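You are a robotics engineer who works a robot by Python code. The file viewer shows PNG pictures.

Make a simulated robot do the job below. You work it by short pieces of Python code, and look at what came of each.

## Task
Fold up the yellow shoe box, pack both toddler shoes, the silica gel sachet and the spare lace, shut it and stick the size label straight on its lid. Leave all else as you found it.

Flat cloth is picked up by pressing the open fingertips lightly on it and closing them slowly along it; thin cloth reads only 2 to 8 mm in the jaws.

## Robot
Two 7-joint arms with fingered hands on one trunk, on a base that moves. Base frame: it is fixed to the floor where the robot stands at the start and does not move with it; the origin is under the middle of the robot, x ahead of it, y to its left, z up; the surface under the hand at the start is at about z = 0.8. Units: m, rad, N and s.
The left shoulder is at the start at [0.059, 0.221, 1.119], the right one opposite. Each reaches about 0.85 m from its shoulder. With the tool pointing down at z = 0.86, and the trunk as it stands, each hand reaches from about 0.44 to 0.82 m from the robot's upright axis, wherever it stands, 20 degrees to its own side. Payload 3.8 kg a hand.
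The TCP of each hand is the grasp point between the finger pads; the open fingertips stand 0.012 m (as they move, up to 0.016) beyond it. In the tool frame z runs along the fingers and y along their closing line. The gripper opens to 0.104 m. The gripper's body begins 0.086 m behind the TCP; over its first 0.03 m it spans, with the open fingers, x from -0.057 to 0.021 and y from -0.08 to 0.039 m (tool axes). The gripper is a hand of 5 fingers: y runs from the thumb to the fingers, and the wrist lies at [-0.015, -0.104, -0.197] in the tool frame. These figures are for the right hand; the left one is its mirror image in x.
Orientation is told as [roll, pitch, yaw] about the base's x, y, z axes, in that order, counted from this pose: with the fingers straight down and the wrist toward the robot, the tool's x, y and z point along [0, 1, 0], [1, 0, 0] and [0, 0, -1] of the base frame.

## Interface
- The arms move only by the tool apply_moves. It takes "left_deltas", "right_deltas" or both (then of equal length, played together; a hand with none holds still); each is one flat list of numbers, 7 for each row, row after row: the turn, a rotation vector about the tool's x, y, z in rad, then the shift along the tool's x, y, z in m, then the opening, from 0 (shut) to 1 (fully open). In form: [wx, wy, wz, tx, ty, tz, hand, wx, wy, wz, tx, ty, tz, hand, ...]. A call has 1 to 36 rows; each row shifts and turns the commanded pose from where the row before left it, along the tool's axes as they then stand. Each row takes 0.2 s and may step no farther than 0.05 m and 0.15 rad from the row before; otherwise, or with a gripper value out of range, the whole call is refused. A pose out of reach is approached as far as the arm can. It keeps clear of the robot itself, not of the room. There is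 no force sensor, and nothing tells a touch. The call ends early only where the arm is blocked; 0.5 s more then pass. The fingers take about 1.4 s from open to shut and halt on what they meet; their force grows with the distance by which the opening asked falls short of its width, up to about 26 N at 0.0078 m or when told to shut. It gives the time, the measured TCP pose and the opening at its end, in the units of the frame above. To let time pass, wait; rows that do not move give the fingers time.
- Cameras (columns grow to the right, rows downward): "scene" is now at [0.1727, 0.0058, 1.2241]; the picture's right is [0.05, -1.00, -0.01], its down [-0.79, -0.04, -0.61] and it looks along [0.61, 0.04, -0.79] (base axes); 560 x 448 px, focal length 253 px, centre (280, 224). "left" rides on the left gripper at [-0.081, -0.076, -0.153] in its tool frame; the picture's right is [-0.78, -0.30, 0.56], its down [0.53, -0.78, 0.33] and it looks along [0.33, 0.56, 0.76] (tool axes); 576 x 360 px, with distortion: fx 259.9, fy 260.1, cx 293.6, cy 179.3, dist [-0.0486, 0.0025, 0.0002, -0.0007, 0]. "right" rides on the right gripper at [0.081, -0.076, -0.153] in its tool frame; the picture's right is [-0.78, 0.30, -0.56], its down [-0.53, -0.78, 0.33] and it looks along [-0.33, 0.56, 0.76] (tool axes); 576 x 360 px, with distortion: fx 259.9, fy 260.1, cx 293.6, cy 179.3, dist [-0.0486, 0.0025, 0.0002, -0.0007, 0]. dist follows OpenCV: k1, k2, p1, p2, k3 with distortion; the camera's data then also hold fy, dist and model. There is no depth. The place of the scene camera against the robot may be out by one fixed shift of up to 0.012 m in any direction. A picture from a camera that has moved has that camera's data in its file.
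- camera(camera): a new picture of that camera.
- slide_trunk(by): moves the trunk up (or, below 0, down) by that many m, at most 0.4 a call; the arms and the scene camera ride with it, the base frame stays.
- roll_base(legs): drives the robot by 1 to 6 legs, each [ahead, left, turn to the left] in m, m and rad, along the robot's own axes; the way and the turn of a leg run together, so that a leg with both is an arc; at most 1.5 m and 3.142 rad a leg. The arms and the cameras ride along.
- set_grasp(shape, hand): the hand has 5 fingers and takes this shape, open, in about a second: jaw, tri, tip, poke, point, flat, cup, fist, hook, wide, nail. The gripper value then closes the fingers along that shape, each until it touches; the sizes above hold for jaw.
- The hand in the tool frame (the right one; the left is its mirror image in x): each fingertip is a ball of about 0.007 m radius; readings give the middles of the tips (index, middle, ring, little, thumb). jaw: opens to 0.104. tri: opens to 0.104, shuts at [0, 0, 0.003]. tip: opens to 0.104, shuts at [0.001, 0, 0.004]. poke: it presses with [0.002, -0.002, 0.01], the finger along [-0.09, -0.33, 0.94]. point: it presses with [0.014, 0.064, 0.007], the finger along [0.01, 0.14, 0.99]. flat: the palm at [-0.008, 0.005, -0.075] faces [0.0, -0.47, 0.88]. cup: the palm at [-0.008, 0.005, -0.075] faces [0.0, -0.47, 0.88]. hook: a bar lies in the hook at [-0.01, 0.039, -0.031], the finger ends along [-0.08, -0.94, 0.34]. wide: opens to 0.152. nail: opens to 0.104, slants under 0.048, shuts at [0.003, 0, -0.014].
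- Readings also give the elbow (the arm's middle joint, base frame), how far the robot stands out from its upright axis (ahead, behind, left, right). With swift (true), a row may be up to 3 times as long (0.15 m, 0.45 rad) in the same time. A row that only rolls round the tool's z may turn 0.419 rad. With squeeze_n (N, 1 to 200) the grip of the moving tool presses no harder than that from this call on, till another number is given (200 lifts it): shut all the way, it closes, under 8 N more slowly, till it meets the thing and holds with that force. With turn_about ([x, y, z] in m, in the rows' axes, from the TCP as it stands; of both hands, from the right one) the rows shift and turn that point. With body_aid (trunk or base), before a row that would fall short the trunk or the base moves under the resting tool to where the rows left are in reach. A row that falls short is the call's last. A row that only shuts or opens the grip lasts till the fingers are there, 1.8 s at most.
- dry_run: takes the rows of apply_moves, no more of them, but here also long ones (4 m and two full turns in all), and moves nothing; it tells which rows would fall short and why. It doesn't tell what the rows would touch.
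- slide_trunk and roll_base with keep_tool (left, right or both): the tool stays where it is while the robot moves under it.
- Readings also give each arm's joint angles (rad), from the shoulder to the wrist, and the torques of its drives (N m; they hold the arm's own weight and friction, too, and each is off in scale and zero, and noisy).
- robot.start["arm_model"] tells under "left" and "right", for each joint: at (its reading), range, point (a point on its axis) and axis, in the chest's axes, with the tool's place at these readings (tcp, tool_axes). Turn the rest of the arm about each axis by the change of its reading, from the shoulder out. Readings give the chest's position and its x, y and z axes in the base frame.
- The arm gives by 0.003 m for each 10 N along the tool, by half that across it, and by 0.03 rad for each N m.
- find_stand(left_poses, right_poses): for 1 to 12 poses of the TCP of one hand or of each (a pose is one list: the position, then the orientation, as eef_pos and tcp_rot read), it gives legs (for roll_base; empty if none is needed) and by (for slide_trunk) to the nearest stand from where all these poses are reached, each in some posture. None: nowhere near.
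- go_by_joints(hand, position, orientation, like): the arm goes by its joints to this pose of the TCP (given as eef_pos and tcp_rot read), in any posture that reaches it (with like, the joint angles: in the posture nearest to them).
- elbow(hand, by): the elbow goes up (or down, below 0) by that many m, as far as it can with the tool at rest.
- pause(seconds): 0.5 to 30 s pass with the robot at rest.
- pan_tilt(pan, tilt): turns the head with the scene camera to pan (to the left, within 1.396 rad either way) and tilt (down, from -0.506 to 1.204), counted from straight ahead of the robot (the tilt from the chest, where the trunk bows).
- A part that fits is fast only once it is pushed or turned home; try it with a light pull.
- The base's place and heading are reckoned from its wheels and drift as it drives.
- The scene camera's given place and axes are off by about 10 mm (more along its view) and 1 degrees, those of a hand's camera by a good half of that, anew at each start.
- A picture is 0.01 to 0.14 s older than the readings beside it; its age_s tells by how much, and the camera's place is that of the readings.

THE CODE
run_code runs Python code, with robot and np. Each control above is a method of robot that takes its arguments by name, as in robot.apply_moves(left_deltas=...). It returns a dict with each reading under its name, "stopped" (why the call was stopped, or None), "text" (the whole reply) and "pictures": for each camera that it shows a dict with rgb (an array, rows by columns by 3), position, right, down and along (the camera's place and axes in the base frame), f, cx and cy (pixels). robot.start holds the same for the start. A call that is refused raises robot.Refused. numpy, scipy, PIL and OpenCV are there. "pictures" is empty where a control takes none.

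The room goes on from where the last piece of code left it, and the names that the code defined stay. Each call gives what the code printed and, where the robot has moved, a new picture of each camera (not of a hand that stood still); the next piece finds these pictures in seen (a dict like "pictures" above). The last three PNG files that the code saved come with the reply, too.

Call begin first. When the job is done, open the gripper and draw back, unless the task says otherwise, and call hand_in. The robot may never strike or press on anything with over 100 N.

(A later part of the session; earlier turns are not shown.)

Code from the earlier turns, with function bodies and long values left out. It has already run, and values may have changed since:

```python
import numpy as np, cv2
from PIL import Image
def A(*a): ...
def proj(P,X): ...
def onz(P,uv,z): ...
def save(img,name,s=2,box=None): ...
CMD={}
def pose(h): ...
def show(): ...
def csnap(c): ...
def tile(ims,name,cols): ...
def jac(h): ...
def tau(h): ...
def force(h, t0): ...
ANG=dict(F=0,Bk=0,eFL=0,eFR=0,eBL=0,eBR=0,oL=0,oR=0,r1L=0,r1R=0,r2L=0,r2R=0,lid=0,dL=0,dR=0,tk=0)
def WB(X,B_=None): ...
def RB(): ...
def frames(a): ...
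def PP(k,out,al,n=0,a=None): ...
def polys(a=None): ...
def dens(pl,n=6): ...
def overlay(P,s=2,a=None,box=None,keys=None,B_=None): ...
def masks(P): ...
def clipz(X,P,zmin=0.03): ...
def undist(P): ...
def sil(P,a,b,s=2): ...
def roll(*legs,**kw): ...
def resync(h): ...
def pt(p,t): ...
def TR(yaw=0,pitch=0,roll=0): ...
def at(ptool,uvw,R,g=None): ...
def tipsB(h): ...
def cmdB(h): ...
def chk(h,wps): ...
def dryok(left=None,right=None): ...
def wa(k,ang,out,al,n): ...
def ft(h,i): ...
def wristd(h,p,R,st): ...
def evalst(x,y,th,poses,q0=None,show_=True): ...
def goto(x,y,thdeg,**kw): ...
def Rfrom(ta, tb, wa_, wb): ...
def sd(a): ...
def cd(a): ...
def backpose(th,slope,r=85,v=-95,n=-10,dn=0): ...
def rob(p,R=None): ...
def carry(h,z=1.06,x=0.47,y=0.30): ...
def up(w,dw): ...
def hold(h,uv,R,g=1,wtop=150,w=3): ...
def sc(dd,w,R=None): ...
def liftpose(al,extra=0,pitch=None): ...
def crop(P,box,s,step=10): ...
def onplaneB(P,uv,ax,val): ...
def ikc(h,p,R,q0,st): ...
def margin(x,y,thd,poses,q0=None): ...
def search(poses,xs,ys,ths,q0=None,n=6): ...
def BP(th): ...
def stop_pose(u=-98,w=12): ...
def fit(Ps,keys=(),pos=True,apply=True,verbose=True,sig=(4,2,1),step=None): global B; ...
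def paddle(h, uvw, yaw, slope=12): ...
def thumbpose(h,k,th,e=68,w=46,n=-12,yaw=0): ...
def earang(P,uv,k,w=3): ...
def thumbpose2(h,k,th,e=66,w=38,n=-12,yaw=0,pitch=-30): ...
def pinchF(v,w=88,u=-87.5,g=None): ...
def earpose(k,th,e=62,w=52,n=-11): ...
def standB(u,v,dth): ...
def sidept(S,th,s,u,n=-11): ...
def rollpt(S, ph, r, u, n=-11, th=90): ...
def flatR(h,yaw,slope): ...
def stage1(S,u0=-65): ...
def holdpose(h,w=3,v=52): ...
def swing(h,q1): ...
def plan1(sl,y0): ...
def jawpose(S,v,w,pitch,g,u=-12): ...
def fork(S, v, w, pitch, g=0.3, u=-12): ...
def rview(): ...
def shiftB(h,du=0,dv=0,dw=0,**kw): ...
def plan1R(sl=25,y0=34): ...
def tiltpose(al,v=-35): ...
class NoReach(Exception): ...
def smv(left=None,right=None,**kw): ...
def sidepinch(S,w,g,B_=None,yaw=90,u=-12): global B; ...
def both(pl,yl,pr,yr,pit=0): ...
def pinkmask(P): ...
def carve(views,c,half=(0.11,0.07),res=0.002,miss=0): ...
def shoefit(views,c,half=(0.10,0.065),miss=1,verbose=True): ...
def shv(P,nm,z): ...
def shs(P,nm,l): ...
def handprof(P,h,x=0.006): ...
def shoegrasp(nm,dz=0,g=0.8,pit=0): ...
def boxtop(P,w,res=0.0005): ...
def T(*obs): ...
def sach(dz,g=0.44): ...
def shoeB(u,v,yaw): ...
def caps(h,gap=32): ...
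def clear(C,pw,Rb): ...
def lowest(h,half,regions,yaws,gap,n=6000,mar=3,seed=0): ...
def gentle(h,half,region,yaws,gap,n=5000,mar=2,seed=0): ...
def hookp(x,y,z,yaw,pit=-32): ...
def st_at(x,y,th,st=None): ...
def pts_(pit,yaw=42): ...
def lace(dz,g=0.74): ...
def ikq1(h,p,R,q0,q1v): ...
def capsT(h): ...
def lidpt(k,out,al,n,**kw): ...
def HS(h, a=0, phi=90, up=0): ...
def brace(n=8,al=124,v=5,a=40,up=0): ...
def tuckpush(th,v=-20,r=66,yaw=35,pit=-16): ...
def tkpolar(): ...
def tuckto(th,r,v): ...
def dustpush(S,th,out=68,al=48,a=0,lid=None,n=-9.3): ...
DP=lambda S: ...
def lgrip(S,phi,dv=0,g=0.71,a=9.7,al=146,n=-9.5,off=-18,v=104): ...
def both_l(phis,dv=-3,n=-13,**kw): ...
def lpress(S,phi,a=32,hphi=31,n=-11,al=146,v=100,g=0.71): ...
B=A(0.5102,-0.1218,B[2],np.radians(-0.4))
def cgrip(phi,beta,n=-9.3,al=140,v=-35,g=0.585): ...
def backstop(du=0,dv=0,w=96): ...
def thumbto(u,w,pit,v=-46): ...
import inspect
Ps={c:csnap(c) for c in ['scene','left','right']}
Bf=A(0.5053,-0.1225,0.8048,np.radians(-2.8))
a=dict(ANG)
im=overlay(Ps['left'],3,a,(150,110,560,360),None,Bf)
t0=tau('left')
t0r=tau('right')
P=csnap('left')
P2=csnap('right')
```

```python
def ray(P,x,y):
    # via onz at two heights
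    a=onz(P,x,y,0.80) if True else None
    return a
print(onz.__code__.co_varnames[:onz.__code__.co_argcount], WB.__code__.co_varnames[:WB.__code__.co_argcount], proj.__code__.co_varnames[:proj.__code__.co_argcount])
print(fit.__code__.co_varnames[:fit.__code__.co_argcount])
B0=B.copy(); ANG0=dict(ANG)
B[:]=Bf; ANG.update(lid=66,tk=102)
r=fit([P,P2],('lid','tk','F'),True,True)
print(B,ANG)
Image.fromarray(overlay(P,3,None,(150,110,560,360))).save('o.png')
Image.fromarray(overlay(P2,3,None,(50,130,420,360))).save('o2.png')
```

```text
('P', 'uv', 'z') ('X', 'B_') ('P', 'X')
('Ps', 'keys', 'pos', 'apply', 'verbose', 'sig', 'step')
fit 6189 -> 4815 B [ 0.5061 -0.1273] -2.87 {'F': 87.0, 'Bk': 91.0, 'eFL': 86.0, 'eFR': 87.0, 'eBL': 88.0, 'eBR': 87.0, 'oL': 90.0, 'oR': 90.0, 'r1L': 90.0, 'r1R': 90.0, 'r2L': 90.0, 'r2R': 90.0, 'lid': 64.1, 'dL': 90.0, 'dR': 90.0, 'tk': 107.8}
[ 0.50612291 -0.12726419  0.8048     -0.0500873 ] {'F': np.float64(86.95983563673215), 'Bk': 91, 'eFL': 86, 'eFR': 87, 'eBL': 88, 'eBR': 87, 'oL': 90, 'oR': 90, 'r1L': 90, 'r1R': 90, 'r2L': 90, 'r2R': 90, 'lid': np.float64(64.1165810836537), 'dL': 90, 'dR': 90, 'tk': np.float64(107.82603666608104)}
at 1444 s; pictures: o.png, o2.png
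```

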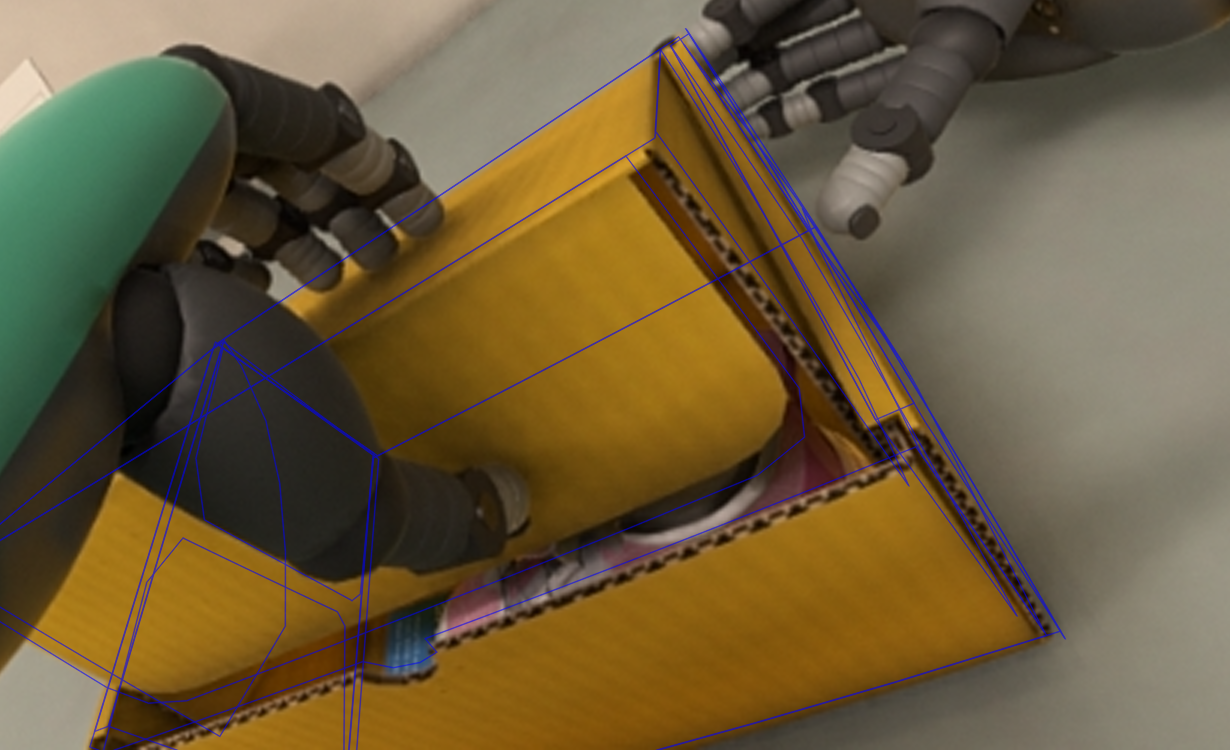

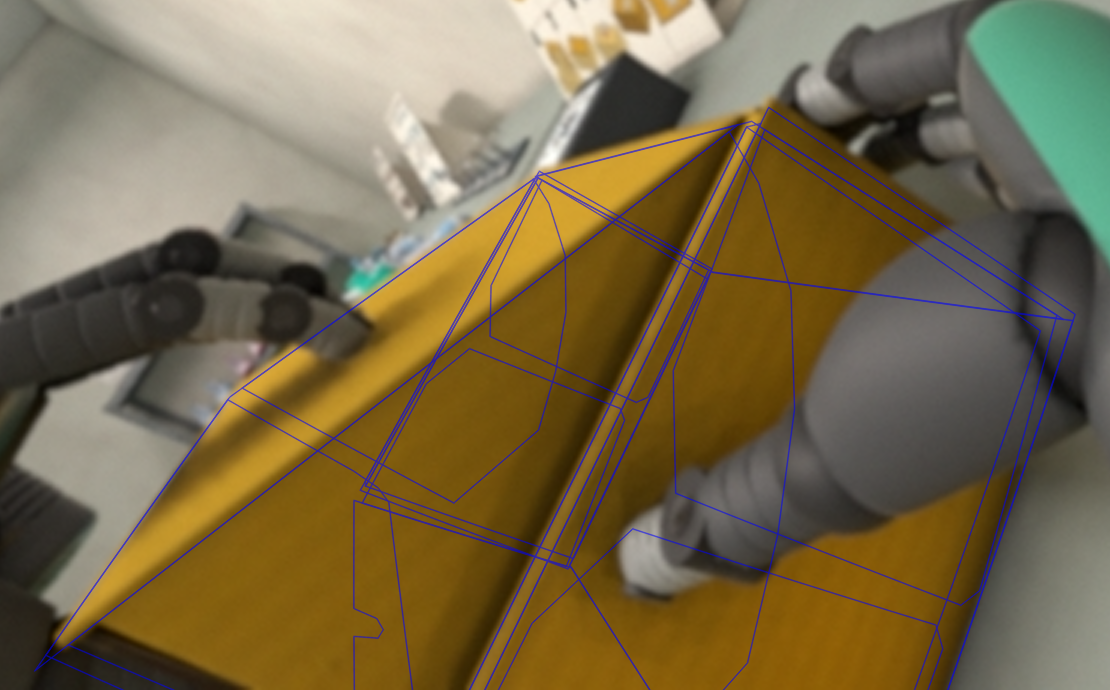

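```python
print(tipsB('left'))
print(lidpt('tk',76,0,0))
smv(left=[thumbto(-78,131,-22,-43),thumbto(-80,130,-19,-43)],ds=0.003,da=0.03,quiet=True)
print(force('left',t0),force('right',t0r))
print(tipsB('left'))
P=csnap('left'); Image.fromarray(crop(P,(150,90,560,360),3)).save('l.png')
```

```text
[[ -7.  -46.4 166. ]
 [ -9.8 -30.5 165.1]
 [ -9.8 -14.5 168.9]
 [-14.7   2.  180.5]
 [-77.4 -43.9 134.3]]
[-78.67311582   0.         111.66882706]
[-0.93641603 -1.05426933 -1.94492052] [ 3.95452538 -0.79228843 -0.33549561]
[[-10.3 -49.2 156.8]
 [-10.9 -32.5 156.8]
 [-15.1 -16.2 159.4]
 [-18.2  -0.5 170.5]
 [-85.  -43.2 132.5]]
at 1448 s; pictures: scene, left, l.png
```

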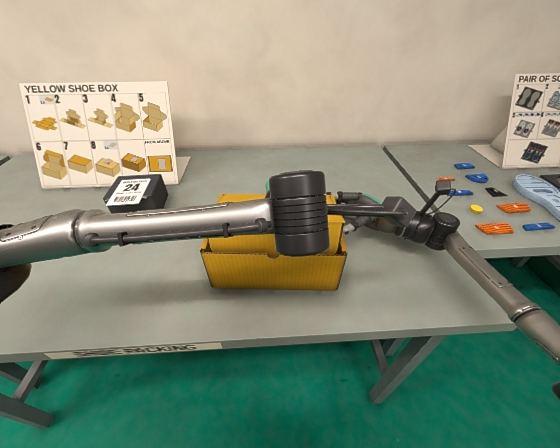

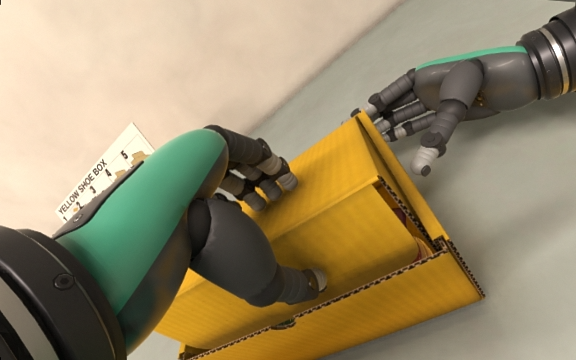

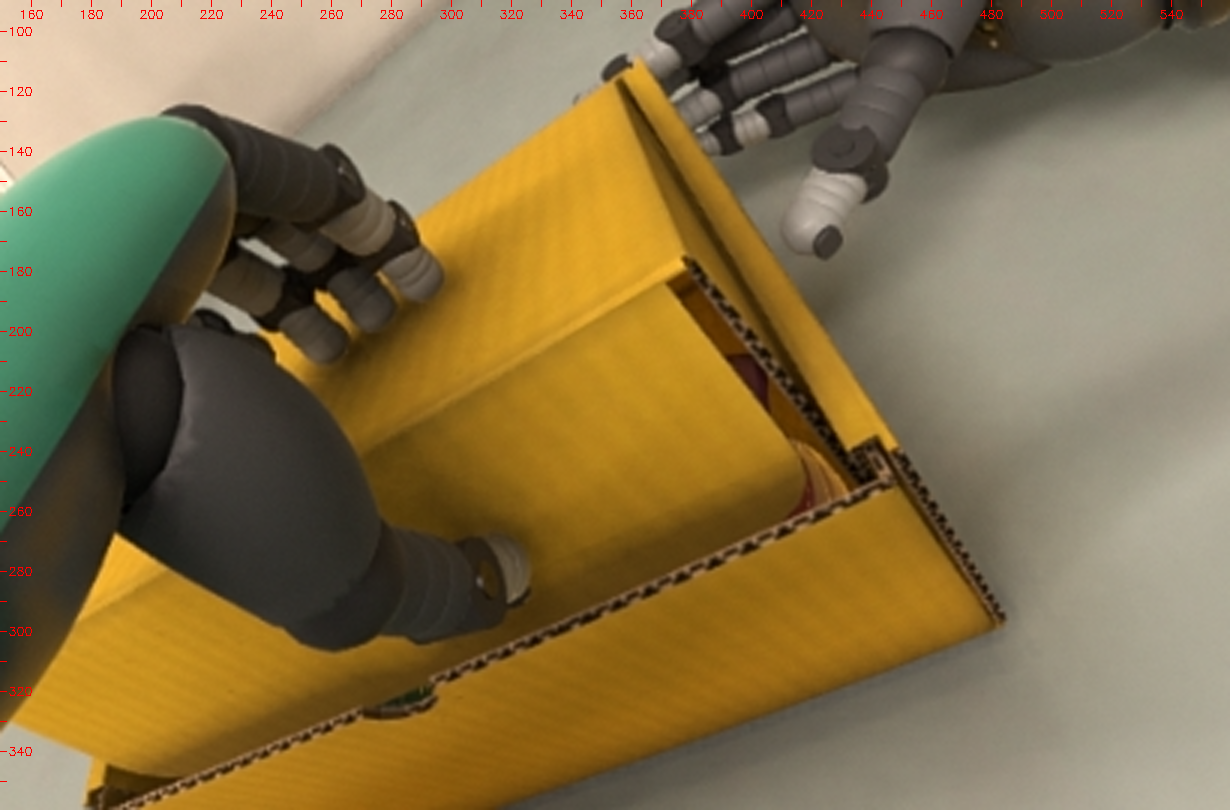

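```python
def fpress(phi,pit,g,al=102,v=-33,n=-8.0):
    return at(A(0.011,0.007+0.052*g,0.004),lidpt('lid',al,v,n,lid=180-ANG['Bk']-phi),TR(0,pit),g)
print(WB(CMD['left'][0]), WB(fpress(18.4,-19,0.585)[0]))
print(lidpt('lid',102,-33,-8,lid=180-ANG['Bk']-18.4))
```

```text
[-45.12264008 -43.         145.18210014] [-46.96821776 -44.         147.36885646]
[-10.28464004 -33.         155.7695425 ]
at 1448 s; pictures: none, as the robot has not moved
```

```python
smv(left=[fpress(17.5,-16,0.63),fpress(17,-12,0.70),fpress(16,-8,0.78)],ds=0.003,da=0.04,quiet=True,squeeze_n=15)
print(force('left',t0),force('right',t0r)); print(tipsB('left'))
Pa=csnap('left')
t1=tau('left')
smv(left=[fpress(13,-6,0.8),fpress(10,-4,0.8)],ds=0.003,da=0.04,quiet=True)
print(force('left',t1),force('right',t0r)); print(tipsB('left'))
P=csnap('left'); tile([crop(Pa,(150,60,560,360),2),crop(P,(150,60,560,360),2)],'l.png',2)
```

```text
[-3.61315666  2.41972799 -0.74899088] [ 3.77914556 -1.14022384 -0.18038031]
[[ -10.5  -49.7  156.1]
 [ -10.5  -32.7  155.9]
 [ -13.9  -17.3  158. ]
 [ -16.    -0.3  172.4]
 [-110.1  -44.   141.8]]
[ 0.05518259 -2.57647007  1.19484739] [ 4.12011811 -0.53787541 -0.41558113]
[[ -15.4  -50.3  143.6]
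 [ -15.1  -32.3  144.9]
 [ -15.6  -16.2  148.5]
 [ -14.7   -1.3  162.6]
 [-114.2  -43.9  139.2]]
at 1453 s; pictures: scene, left, l.png
```

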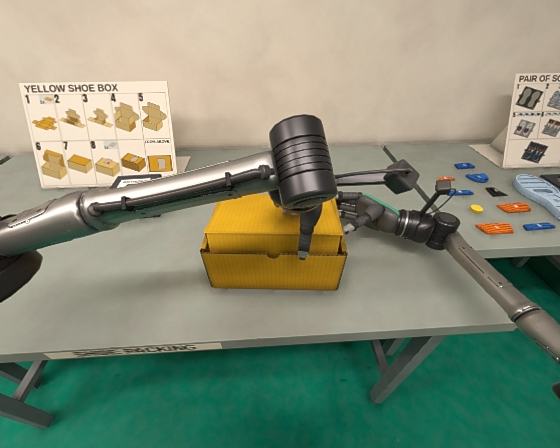

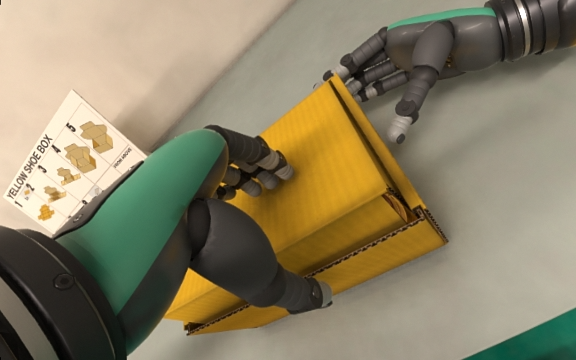

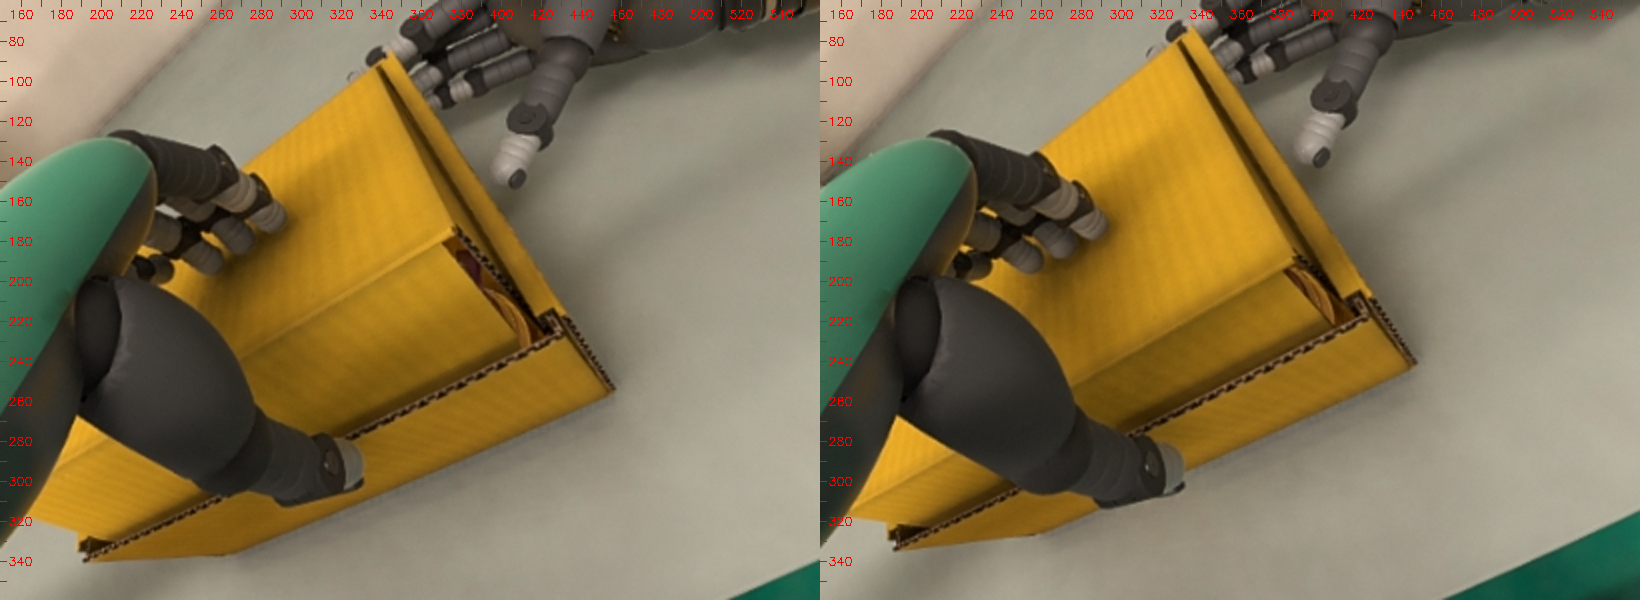

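```python
ims=[]
for ph in (6,3,0.5):
    smv(left=[fpress(ph,-4,0.8)],ds=0.003,da=0.04,quiet=True)
    f=force('left',t1); print(ph,f.round(1),tipsB('left')[:3].round(0).tolist())
    P=csnap('left'); ims.append(crop(P,(150,40,500,360),2))
    if abs(f[2])>12: break
tile(ims,'l.png',2)
```

```text
6 [ 0.1  0.3 -0. ] [[-17.0, -50.0, 138.0], [-17.0, -33.0, 138.0], [-18.0, -16.0, 142.0]]
3 [ 1.2 -2.   0.1] [[-18.0, -51.0, 132.0], [-18.0, -34.0, 132.0], [-19.0, -17.0, 136.0]]
0.5 [ 0.2 -1.5  0.6] [[-18.0, -50.0, 127.0], [-18.0, -34.0, 127.0], [-19.0, -17.0, 131.0]]
at 1457 s; pictures: scene, left, l.png
```

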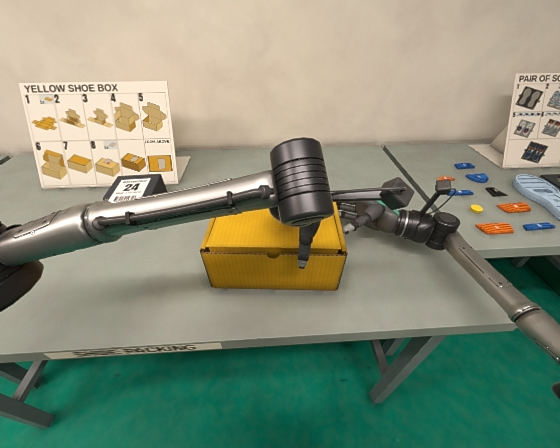

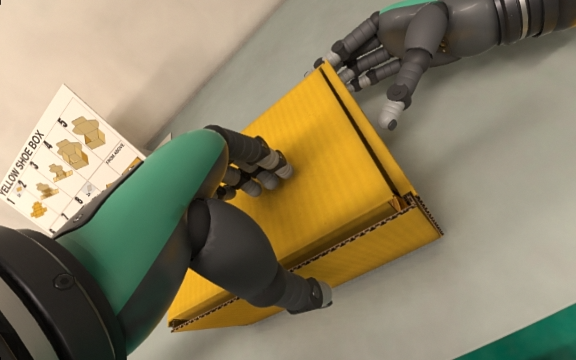

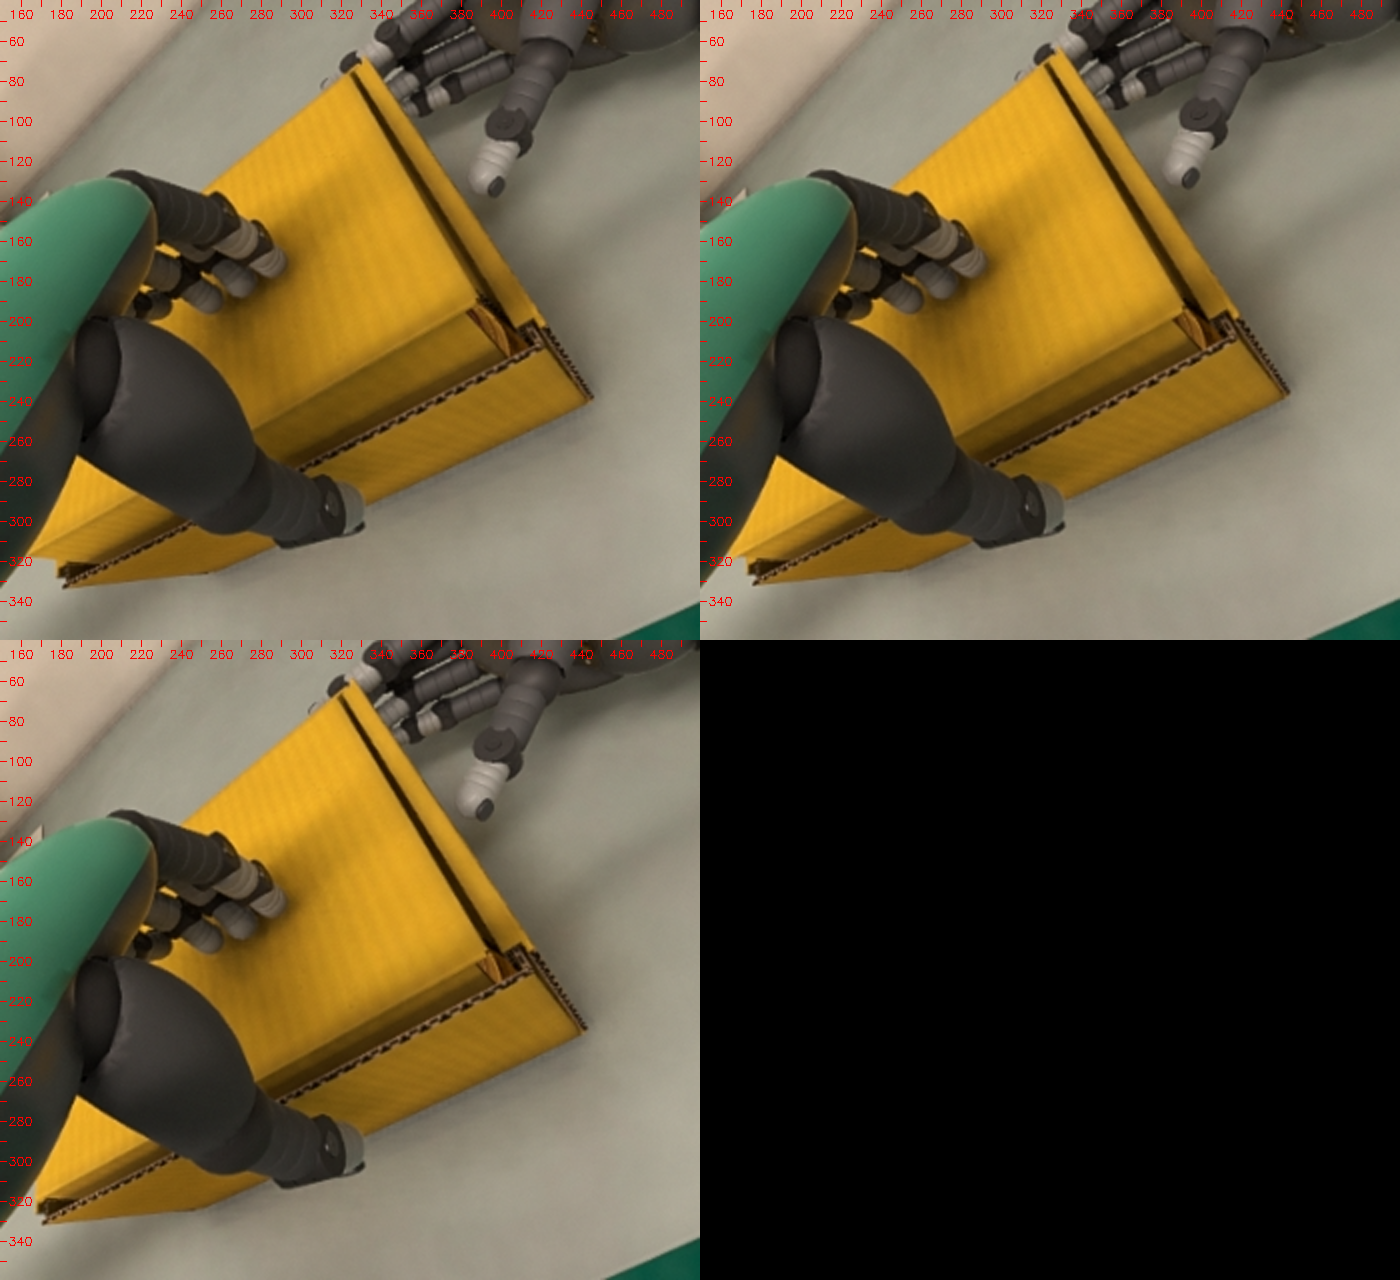

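```python
ims=[];ims2=[]
for ph in (-1.5,-3):
    smv(left=[fpress(ph,-4,0.8)],ds=0.002,da=0.04,quiet=True)
    f=force('left',t1); print(ph,f.round(1),tipsB('left')[:3].round(0).tolist())
    P=csnap('left'); ims.append(crop(P,(150,40,500,360),2)); P2=csnap('right'); ims2.append(crop(P2,(50,40,400,360),2))
    if abs(f[2])>12: break
tile(ims+ims2,'l.png',2)
Ps_=csnap('scene'); Image.fromarray(crop(Ps_,(180,180,380,310),5)).save('s.png')
```

```text
-1.5 [ 1.  -1.8  0.7] [[-19.0, -50.0, 124.0], [-20.0, -33.0, 124.0], [-20.0, -17.0, 128.0]]
-3 [ 0.2 -0.1  1.1] [[-18.0, -50.0, 121.0], [-18.0, -33.0, 121.0], [-19.0, -17.0, 125.0]]
at 1462 s; pictures: scene, left, l.png, s.png
```

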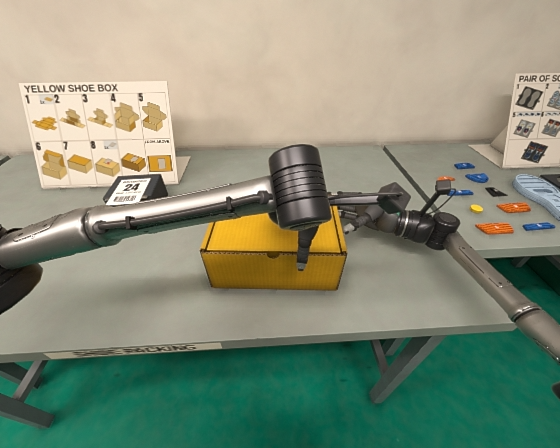

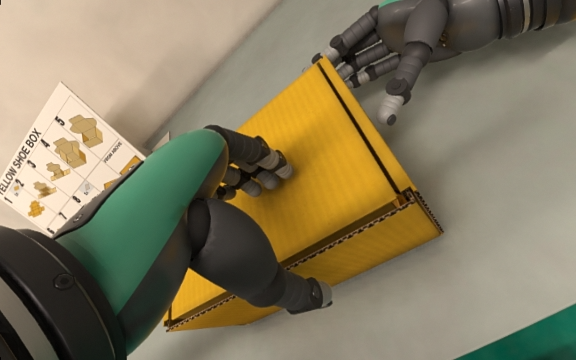

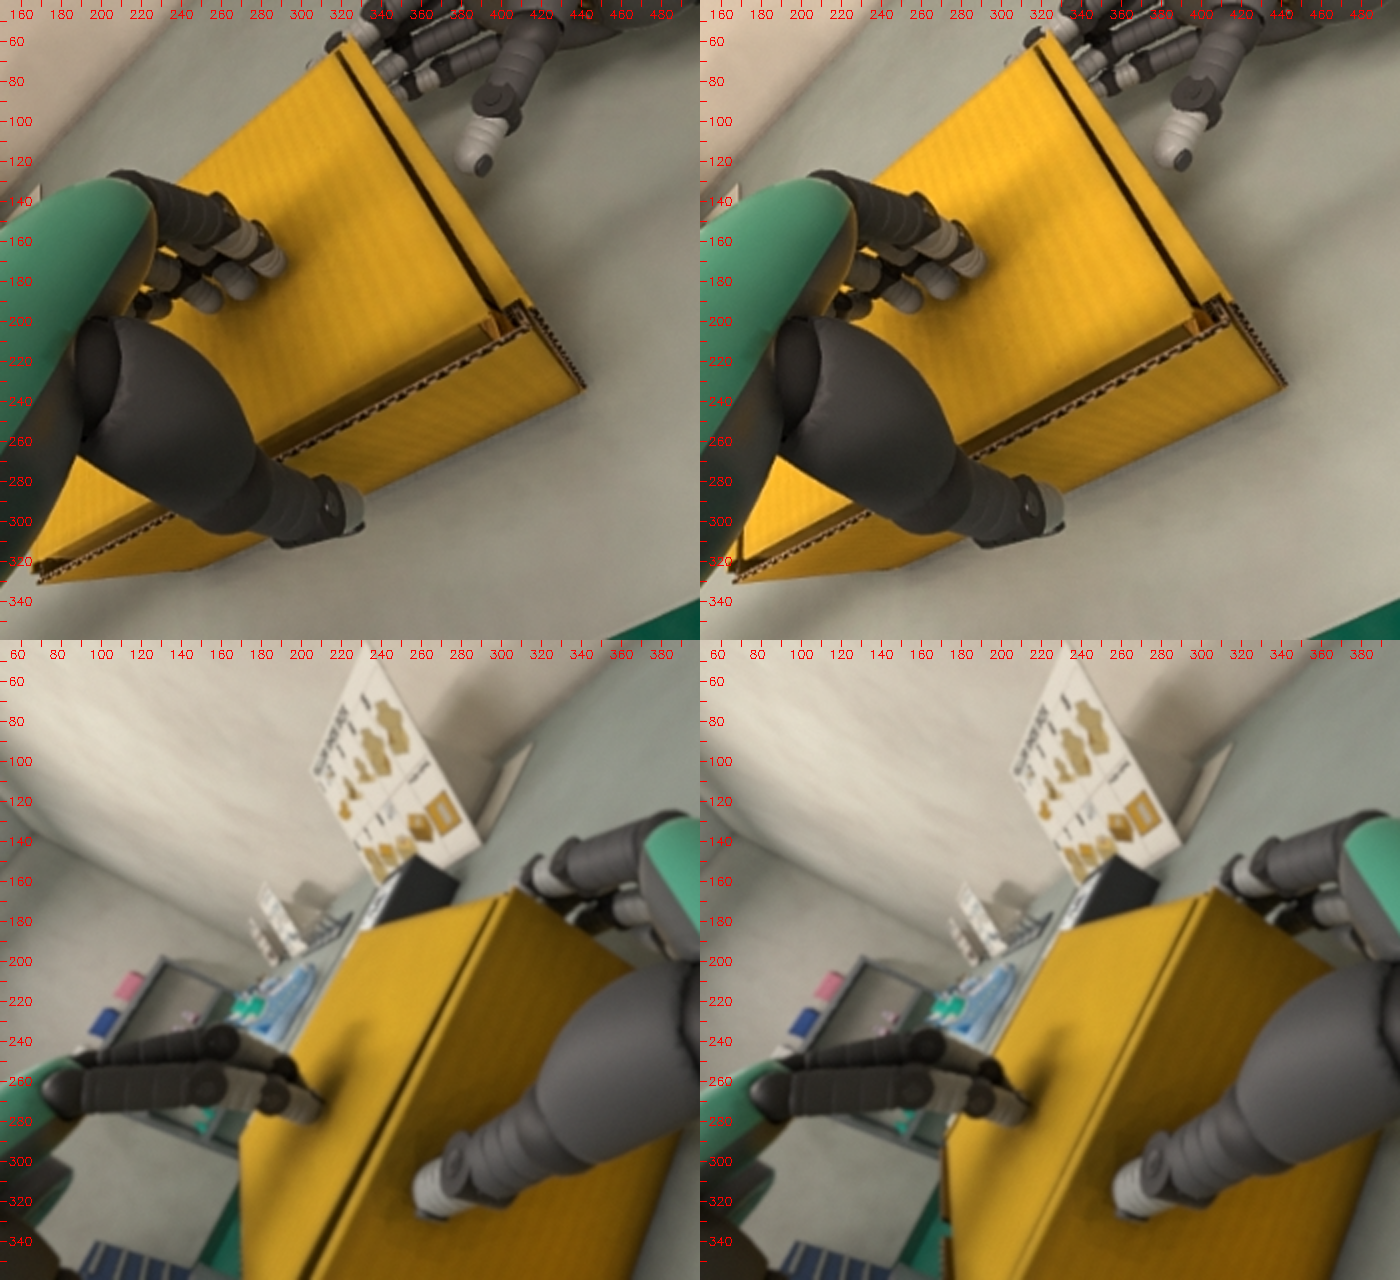

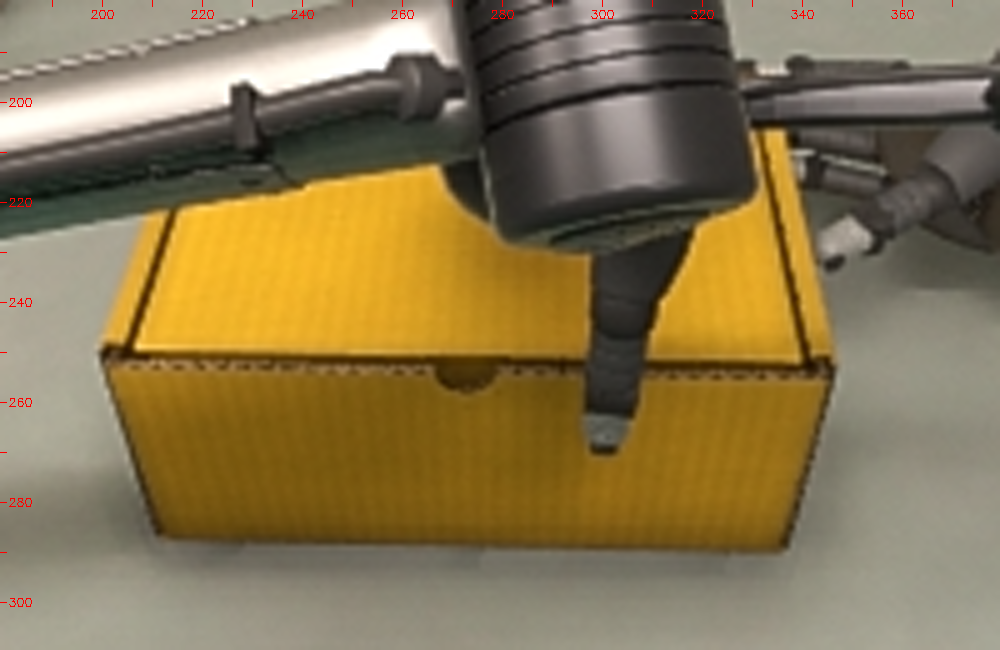

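```python
smv(left=[fpress(3,-4,0.8)],ds=0.002,da=0.04,quiet=True)
P2a=csnap('right')
smv(left=[fpress(3,-4,0.8,n=-45)],ds=0.008,da=0.04,quiet=True)
robot.pause(seconds=2)
P=csnap('left');P2=csnap('right')
tile([crop(P2a,(50,40,400,360),2),crop(P2,(50,40,400,360),2)],'r.png',2)
Image.fromarray(crop(P,(150,40,500,360),3)).save('l.png')
Ps_=csnap('scene'); Image.fromarray(crop(Ps_,(180,180,380,310),5)).save('s.png')
```

```text
at 1471 s; pictures: scene, left, r.png, l.png, s.png
```

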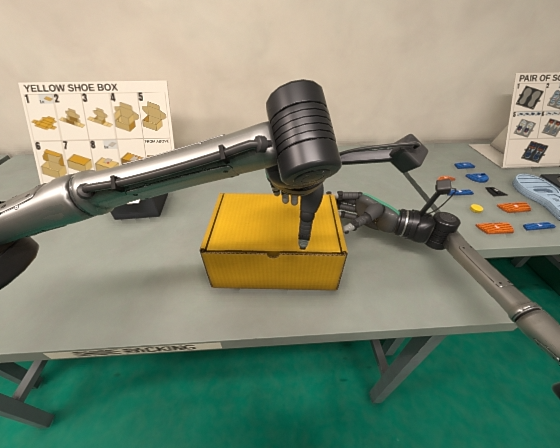

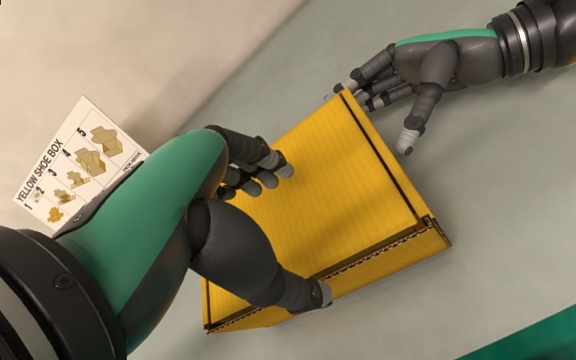

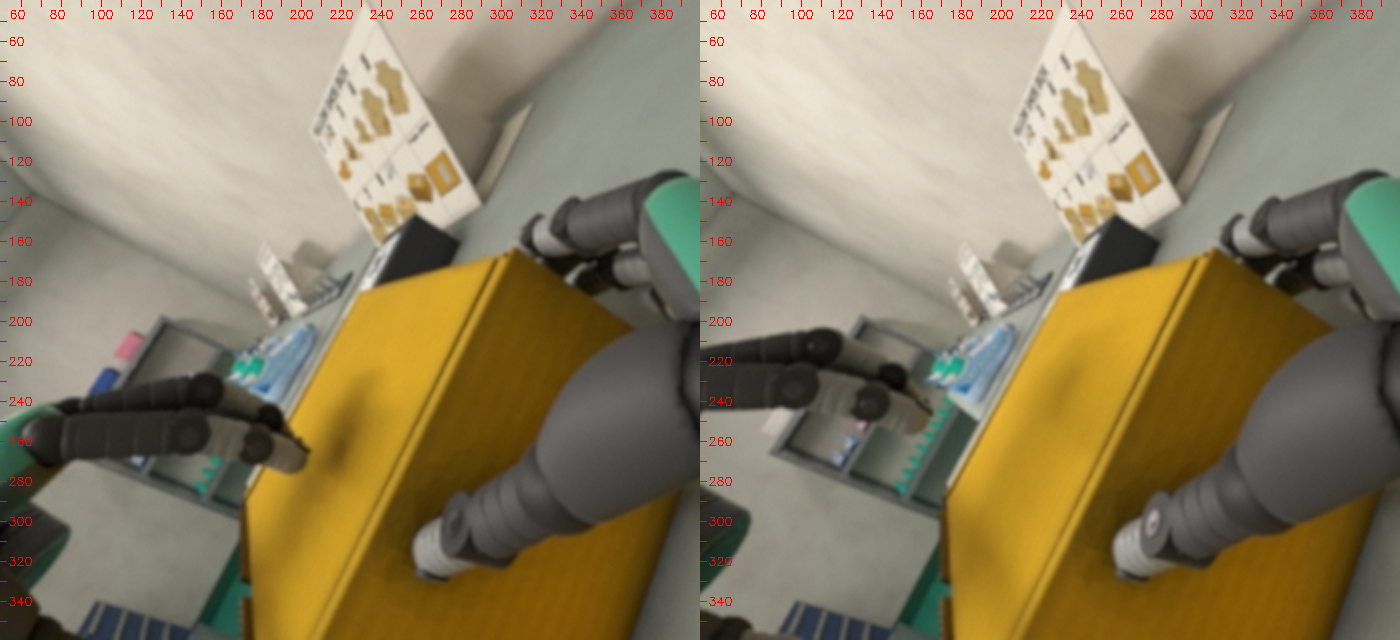

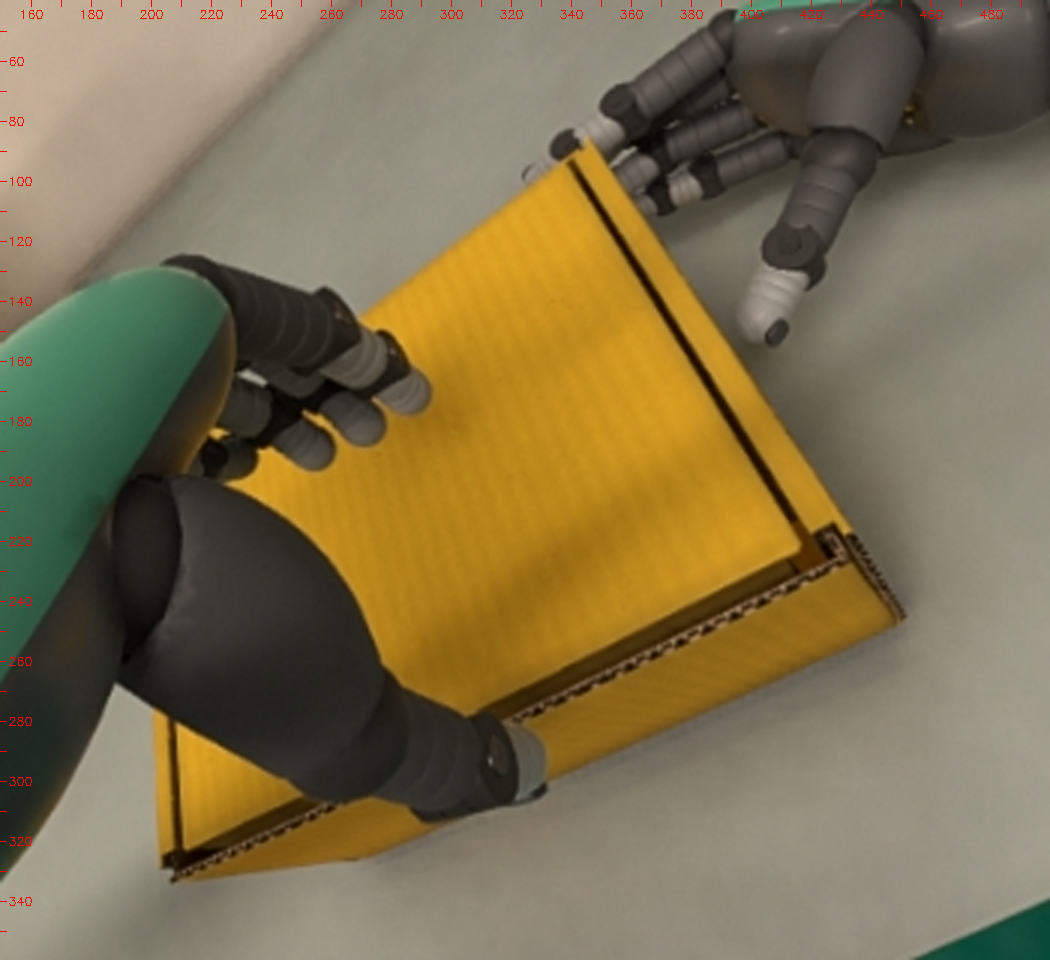

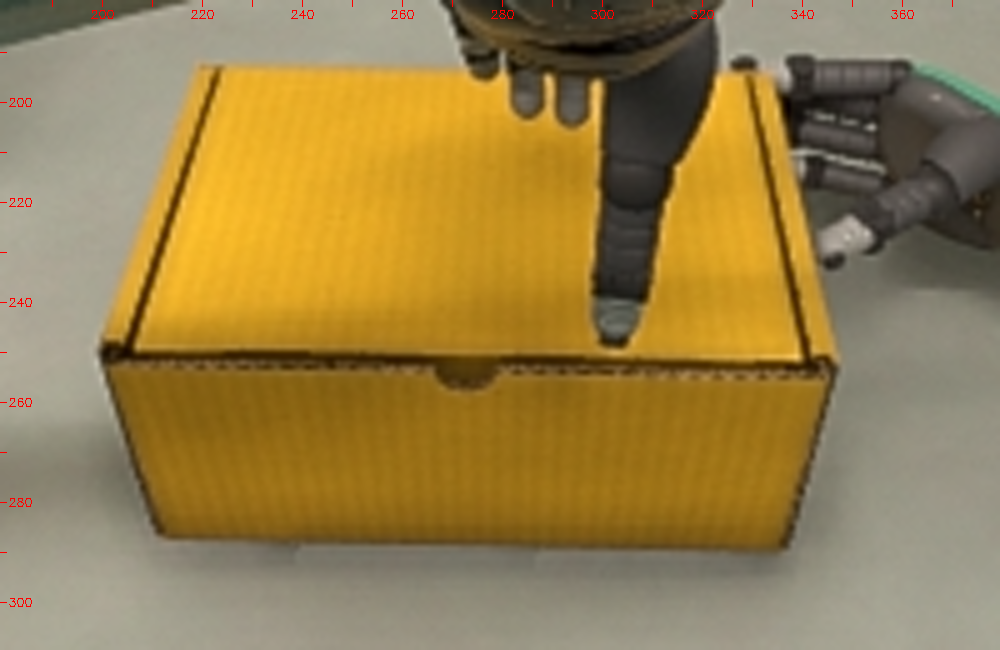

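```python
smv(left=[fpress(3,-4,0.8,n=-10)],ds=0.008,da=0.04,quiet=True)
smv(left=[fpress(1,-4,0.8)],ds=0.002,da=0.04,quiet=True)
t2=tau('left')
ims=[]
for ph in (-0.5,-1.5,-2.5,-3.2):
    smv(left=[fpress(ph,-4,0.8)],ds=0.002,da=0.04,quiet=True)
    f=force('left',t2); print(ph,f.round(1),tipsB('left')[:2].round(1).tolist(), (WB(pose('left')[0])-WB(CMD['left'][0])).round(1))
    ims.append(crop(csnap('right'),(150,220,290,360),4))
smv(left=[fpress(3,-4,0.8,n=-30)],ds=0.004,da=0.04,quiet=True)
ims.append(crop(csnap('right'),(150,220,290,360),4))
tile(ims,'r.png',3)
for k in ('dR','tk'):
    try: print(k,[ (lidpt(k,o,0,0,lid=89)).round(0) for o in (0,50,76,100)])
    except Exception as e: print(e)
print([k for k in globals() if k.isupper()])
```

```text
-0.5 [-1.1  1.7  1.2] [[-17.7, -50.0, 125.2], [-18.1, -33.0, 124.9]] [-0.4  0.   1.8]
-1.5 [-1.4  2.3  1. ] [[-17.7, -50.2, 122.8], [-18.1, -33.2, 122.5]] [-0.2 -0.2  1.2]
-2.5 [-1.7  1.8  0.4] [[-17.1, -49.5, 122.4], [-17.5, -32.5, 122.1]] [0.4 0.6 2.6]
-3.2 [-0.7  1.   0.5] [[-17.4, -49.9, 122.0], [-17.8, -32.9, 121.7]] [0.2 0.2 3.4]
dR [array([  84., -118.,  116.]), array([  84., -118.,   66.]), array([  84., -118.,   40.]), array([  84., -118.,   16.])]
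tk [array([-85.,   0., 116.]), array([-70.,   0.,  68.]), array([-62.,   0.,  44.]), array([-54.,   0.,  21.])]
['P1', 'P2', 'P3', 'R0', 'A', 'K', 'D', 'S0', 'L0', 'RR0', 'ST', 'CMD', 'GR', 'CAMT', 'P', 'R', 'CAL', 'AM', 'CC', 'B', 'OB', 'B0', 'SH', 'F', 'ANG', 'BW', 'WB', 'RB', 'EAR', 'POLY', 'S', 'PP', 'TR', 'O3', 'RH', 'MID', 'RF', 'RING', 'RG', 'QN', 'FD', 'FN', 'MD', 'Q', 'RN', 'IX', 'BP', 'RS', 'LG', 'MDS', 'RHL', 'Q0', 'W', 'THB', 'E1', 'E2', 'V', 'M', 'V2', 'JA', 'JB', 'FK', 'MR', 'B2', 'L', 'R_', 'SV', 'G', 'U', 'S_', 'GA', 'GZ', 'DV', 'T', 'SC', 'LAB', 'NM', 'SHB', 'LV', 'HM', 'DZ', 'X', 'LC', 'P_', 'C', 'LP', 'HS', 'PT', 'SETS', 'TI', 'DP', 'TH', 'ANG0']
at 1480 s; pictures: scene, left, r.png
```

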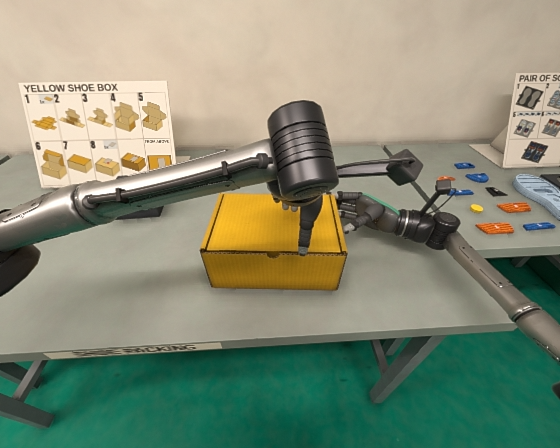

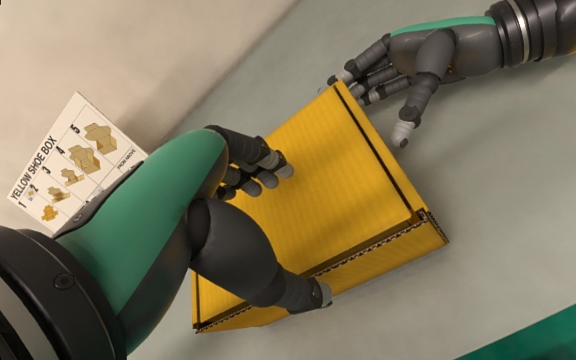

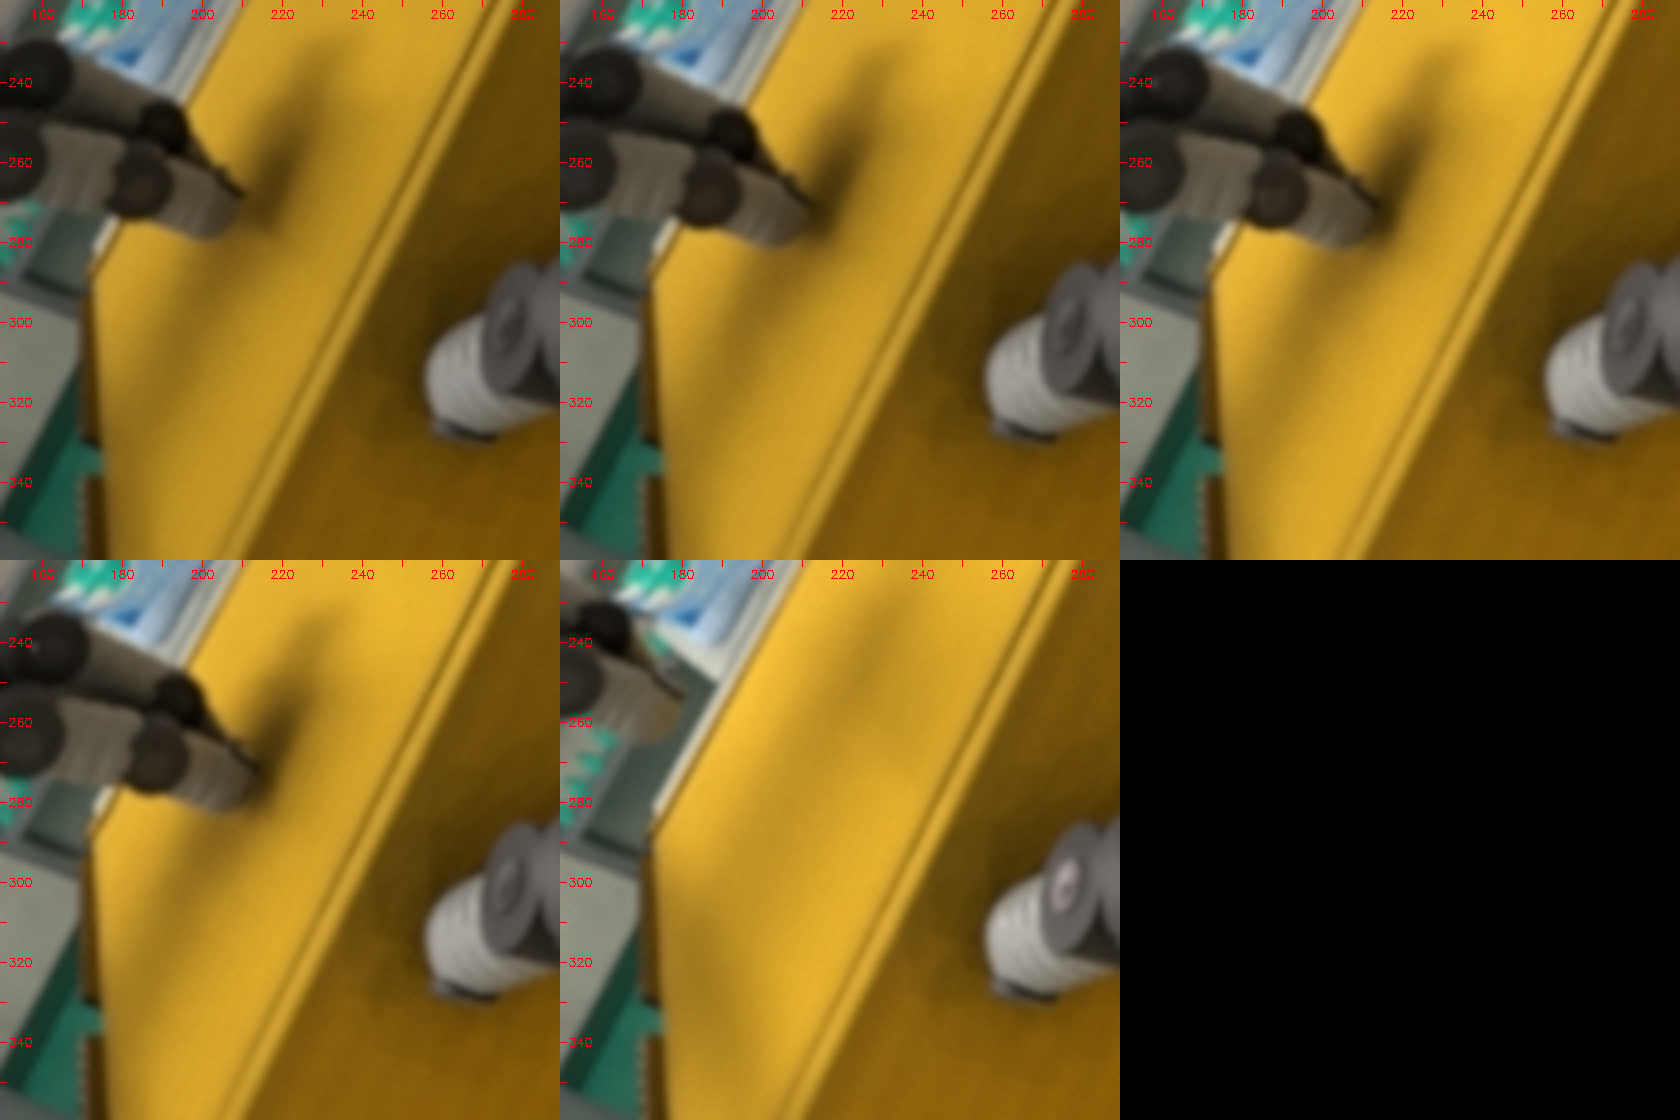

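```python
p,R,g=CMD['right'][0],CMD['right'][1],1
Rb=RB() if callable(RB) else RB
p1=p+A(0.006,0,0); p2=p1+A(0,-0.05,0); p3=p2+A(-0.06,0,0.12)
pl,Rl=CMD['left'][0],CMD['left'][1]
smv(right=[(p1,R,1),(p2,R,1)],ds=0.01,quiet=True)
smv(right=[(p3,R,1)],left=[(pl+A(0,0.15,0.06),Rl,0.8)],ds=0.025,quiet=True)
show()
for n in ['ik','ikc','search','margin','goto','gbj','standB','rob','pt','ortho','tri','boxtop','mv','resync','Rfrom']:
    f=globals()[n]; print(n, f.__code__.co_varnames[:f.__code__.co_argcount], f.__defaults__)
```

```text
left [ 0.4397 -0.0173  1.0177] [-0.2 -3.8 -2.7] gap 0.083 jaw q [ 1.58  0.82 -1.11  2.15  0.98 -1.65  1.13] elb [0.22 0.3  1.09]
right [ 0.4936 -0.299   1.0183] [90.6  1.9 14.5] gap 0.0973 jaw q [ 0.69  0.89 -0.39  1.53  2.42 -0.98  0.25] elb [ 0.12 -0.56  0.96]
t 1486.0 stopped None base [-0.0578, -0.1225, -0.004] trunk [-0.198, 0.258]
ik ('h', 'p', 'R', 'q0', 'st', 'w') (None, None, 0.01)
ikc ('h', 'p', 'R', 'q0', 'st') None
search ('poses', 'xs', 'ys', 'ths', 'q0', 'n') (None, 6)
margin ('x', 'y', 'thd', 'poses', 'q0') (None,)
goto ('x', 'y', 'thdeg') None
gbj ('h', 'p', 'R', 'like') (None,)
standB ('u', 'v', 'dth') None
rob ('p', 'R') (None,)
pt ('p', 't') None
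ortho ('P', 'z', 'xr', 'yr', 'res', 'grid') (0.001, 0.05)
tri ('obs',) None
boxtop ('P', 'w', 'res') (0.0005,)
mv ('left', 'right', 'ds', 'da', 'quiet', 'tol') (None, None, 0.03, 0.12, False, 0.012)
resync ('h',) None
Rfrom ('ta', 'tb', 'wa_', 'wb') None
at 1486 s; pictures: scene, right, left
```

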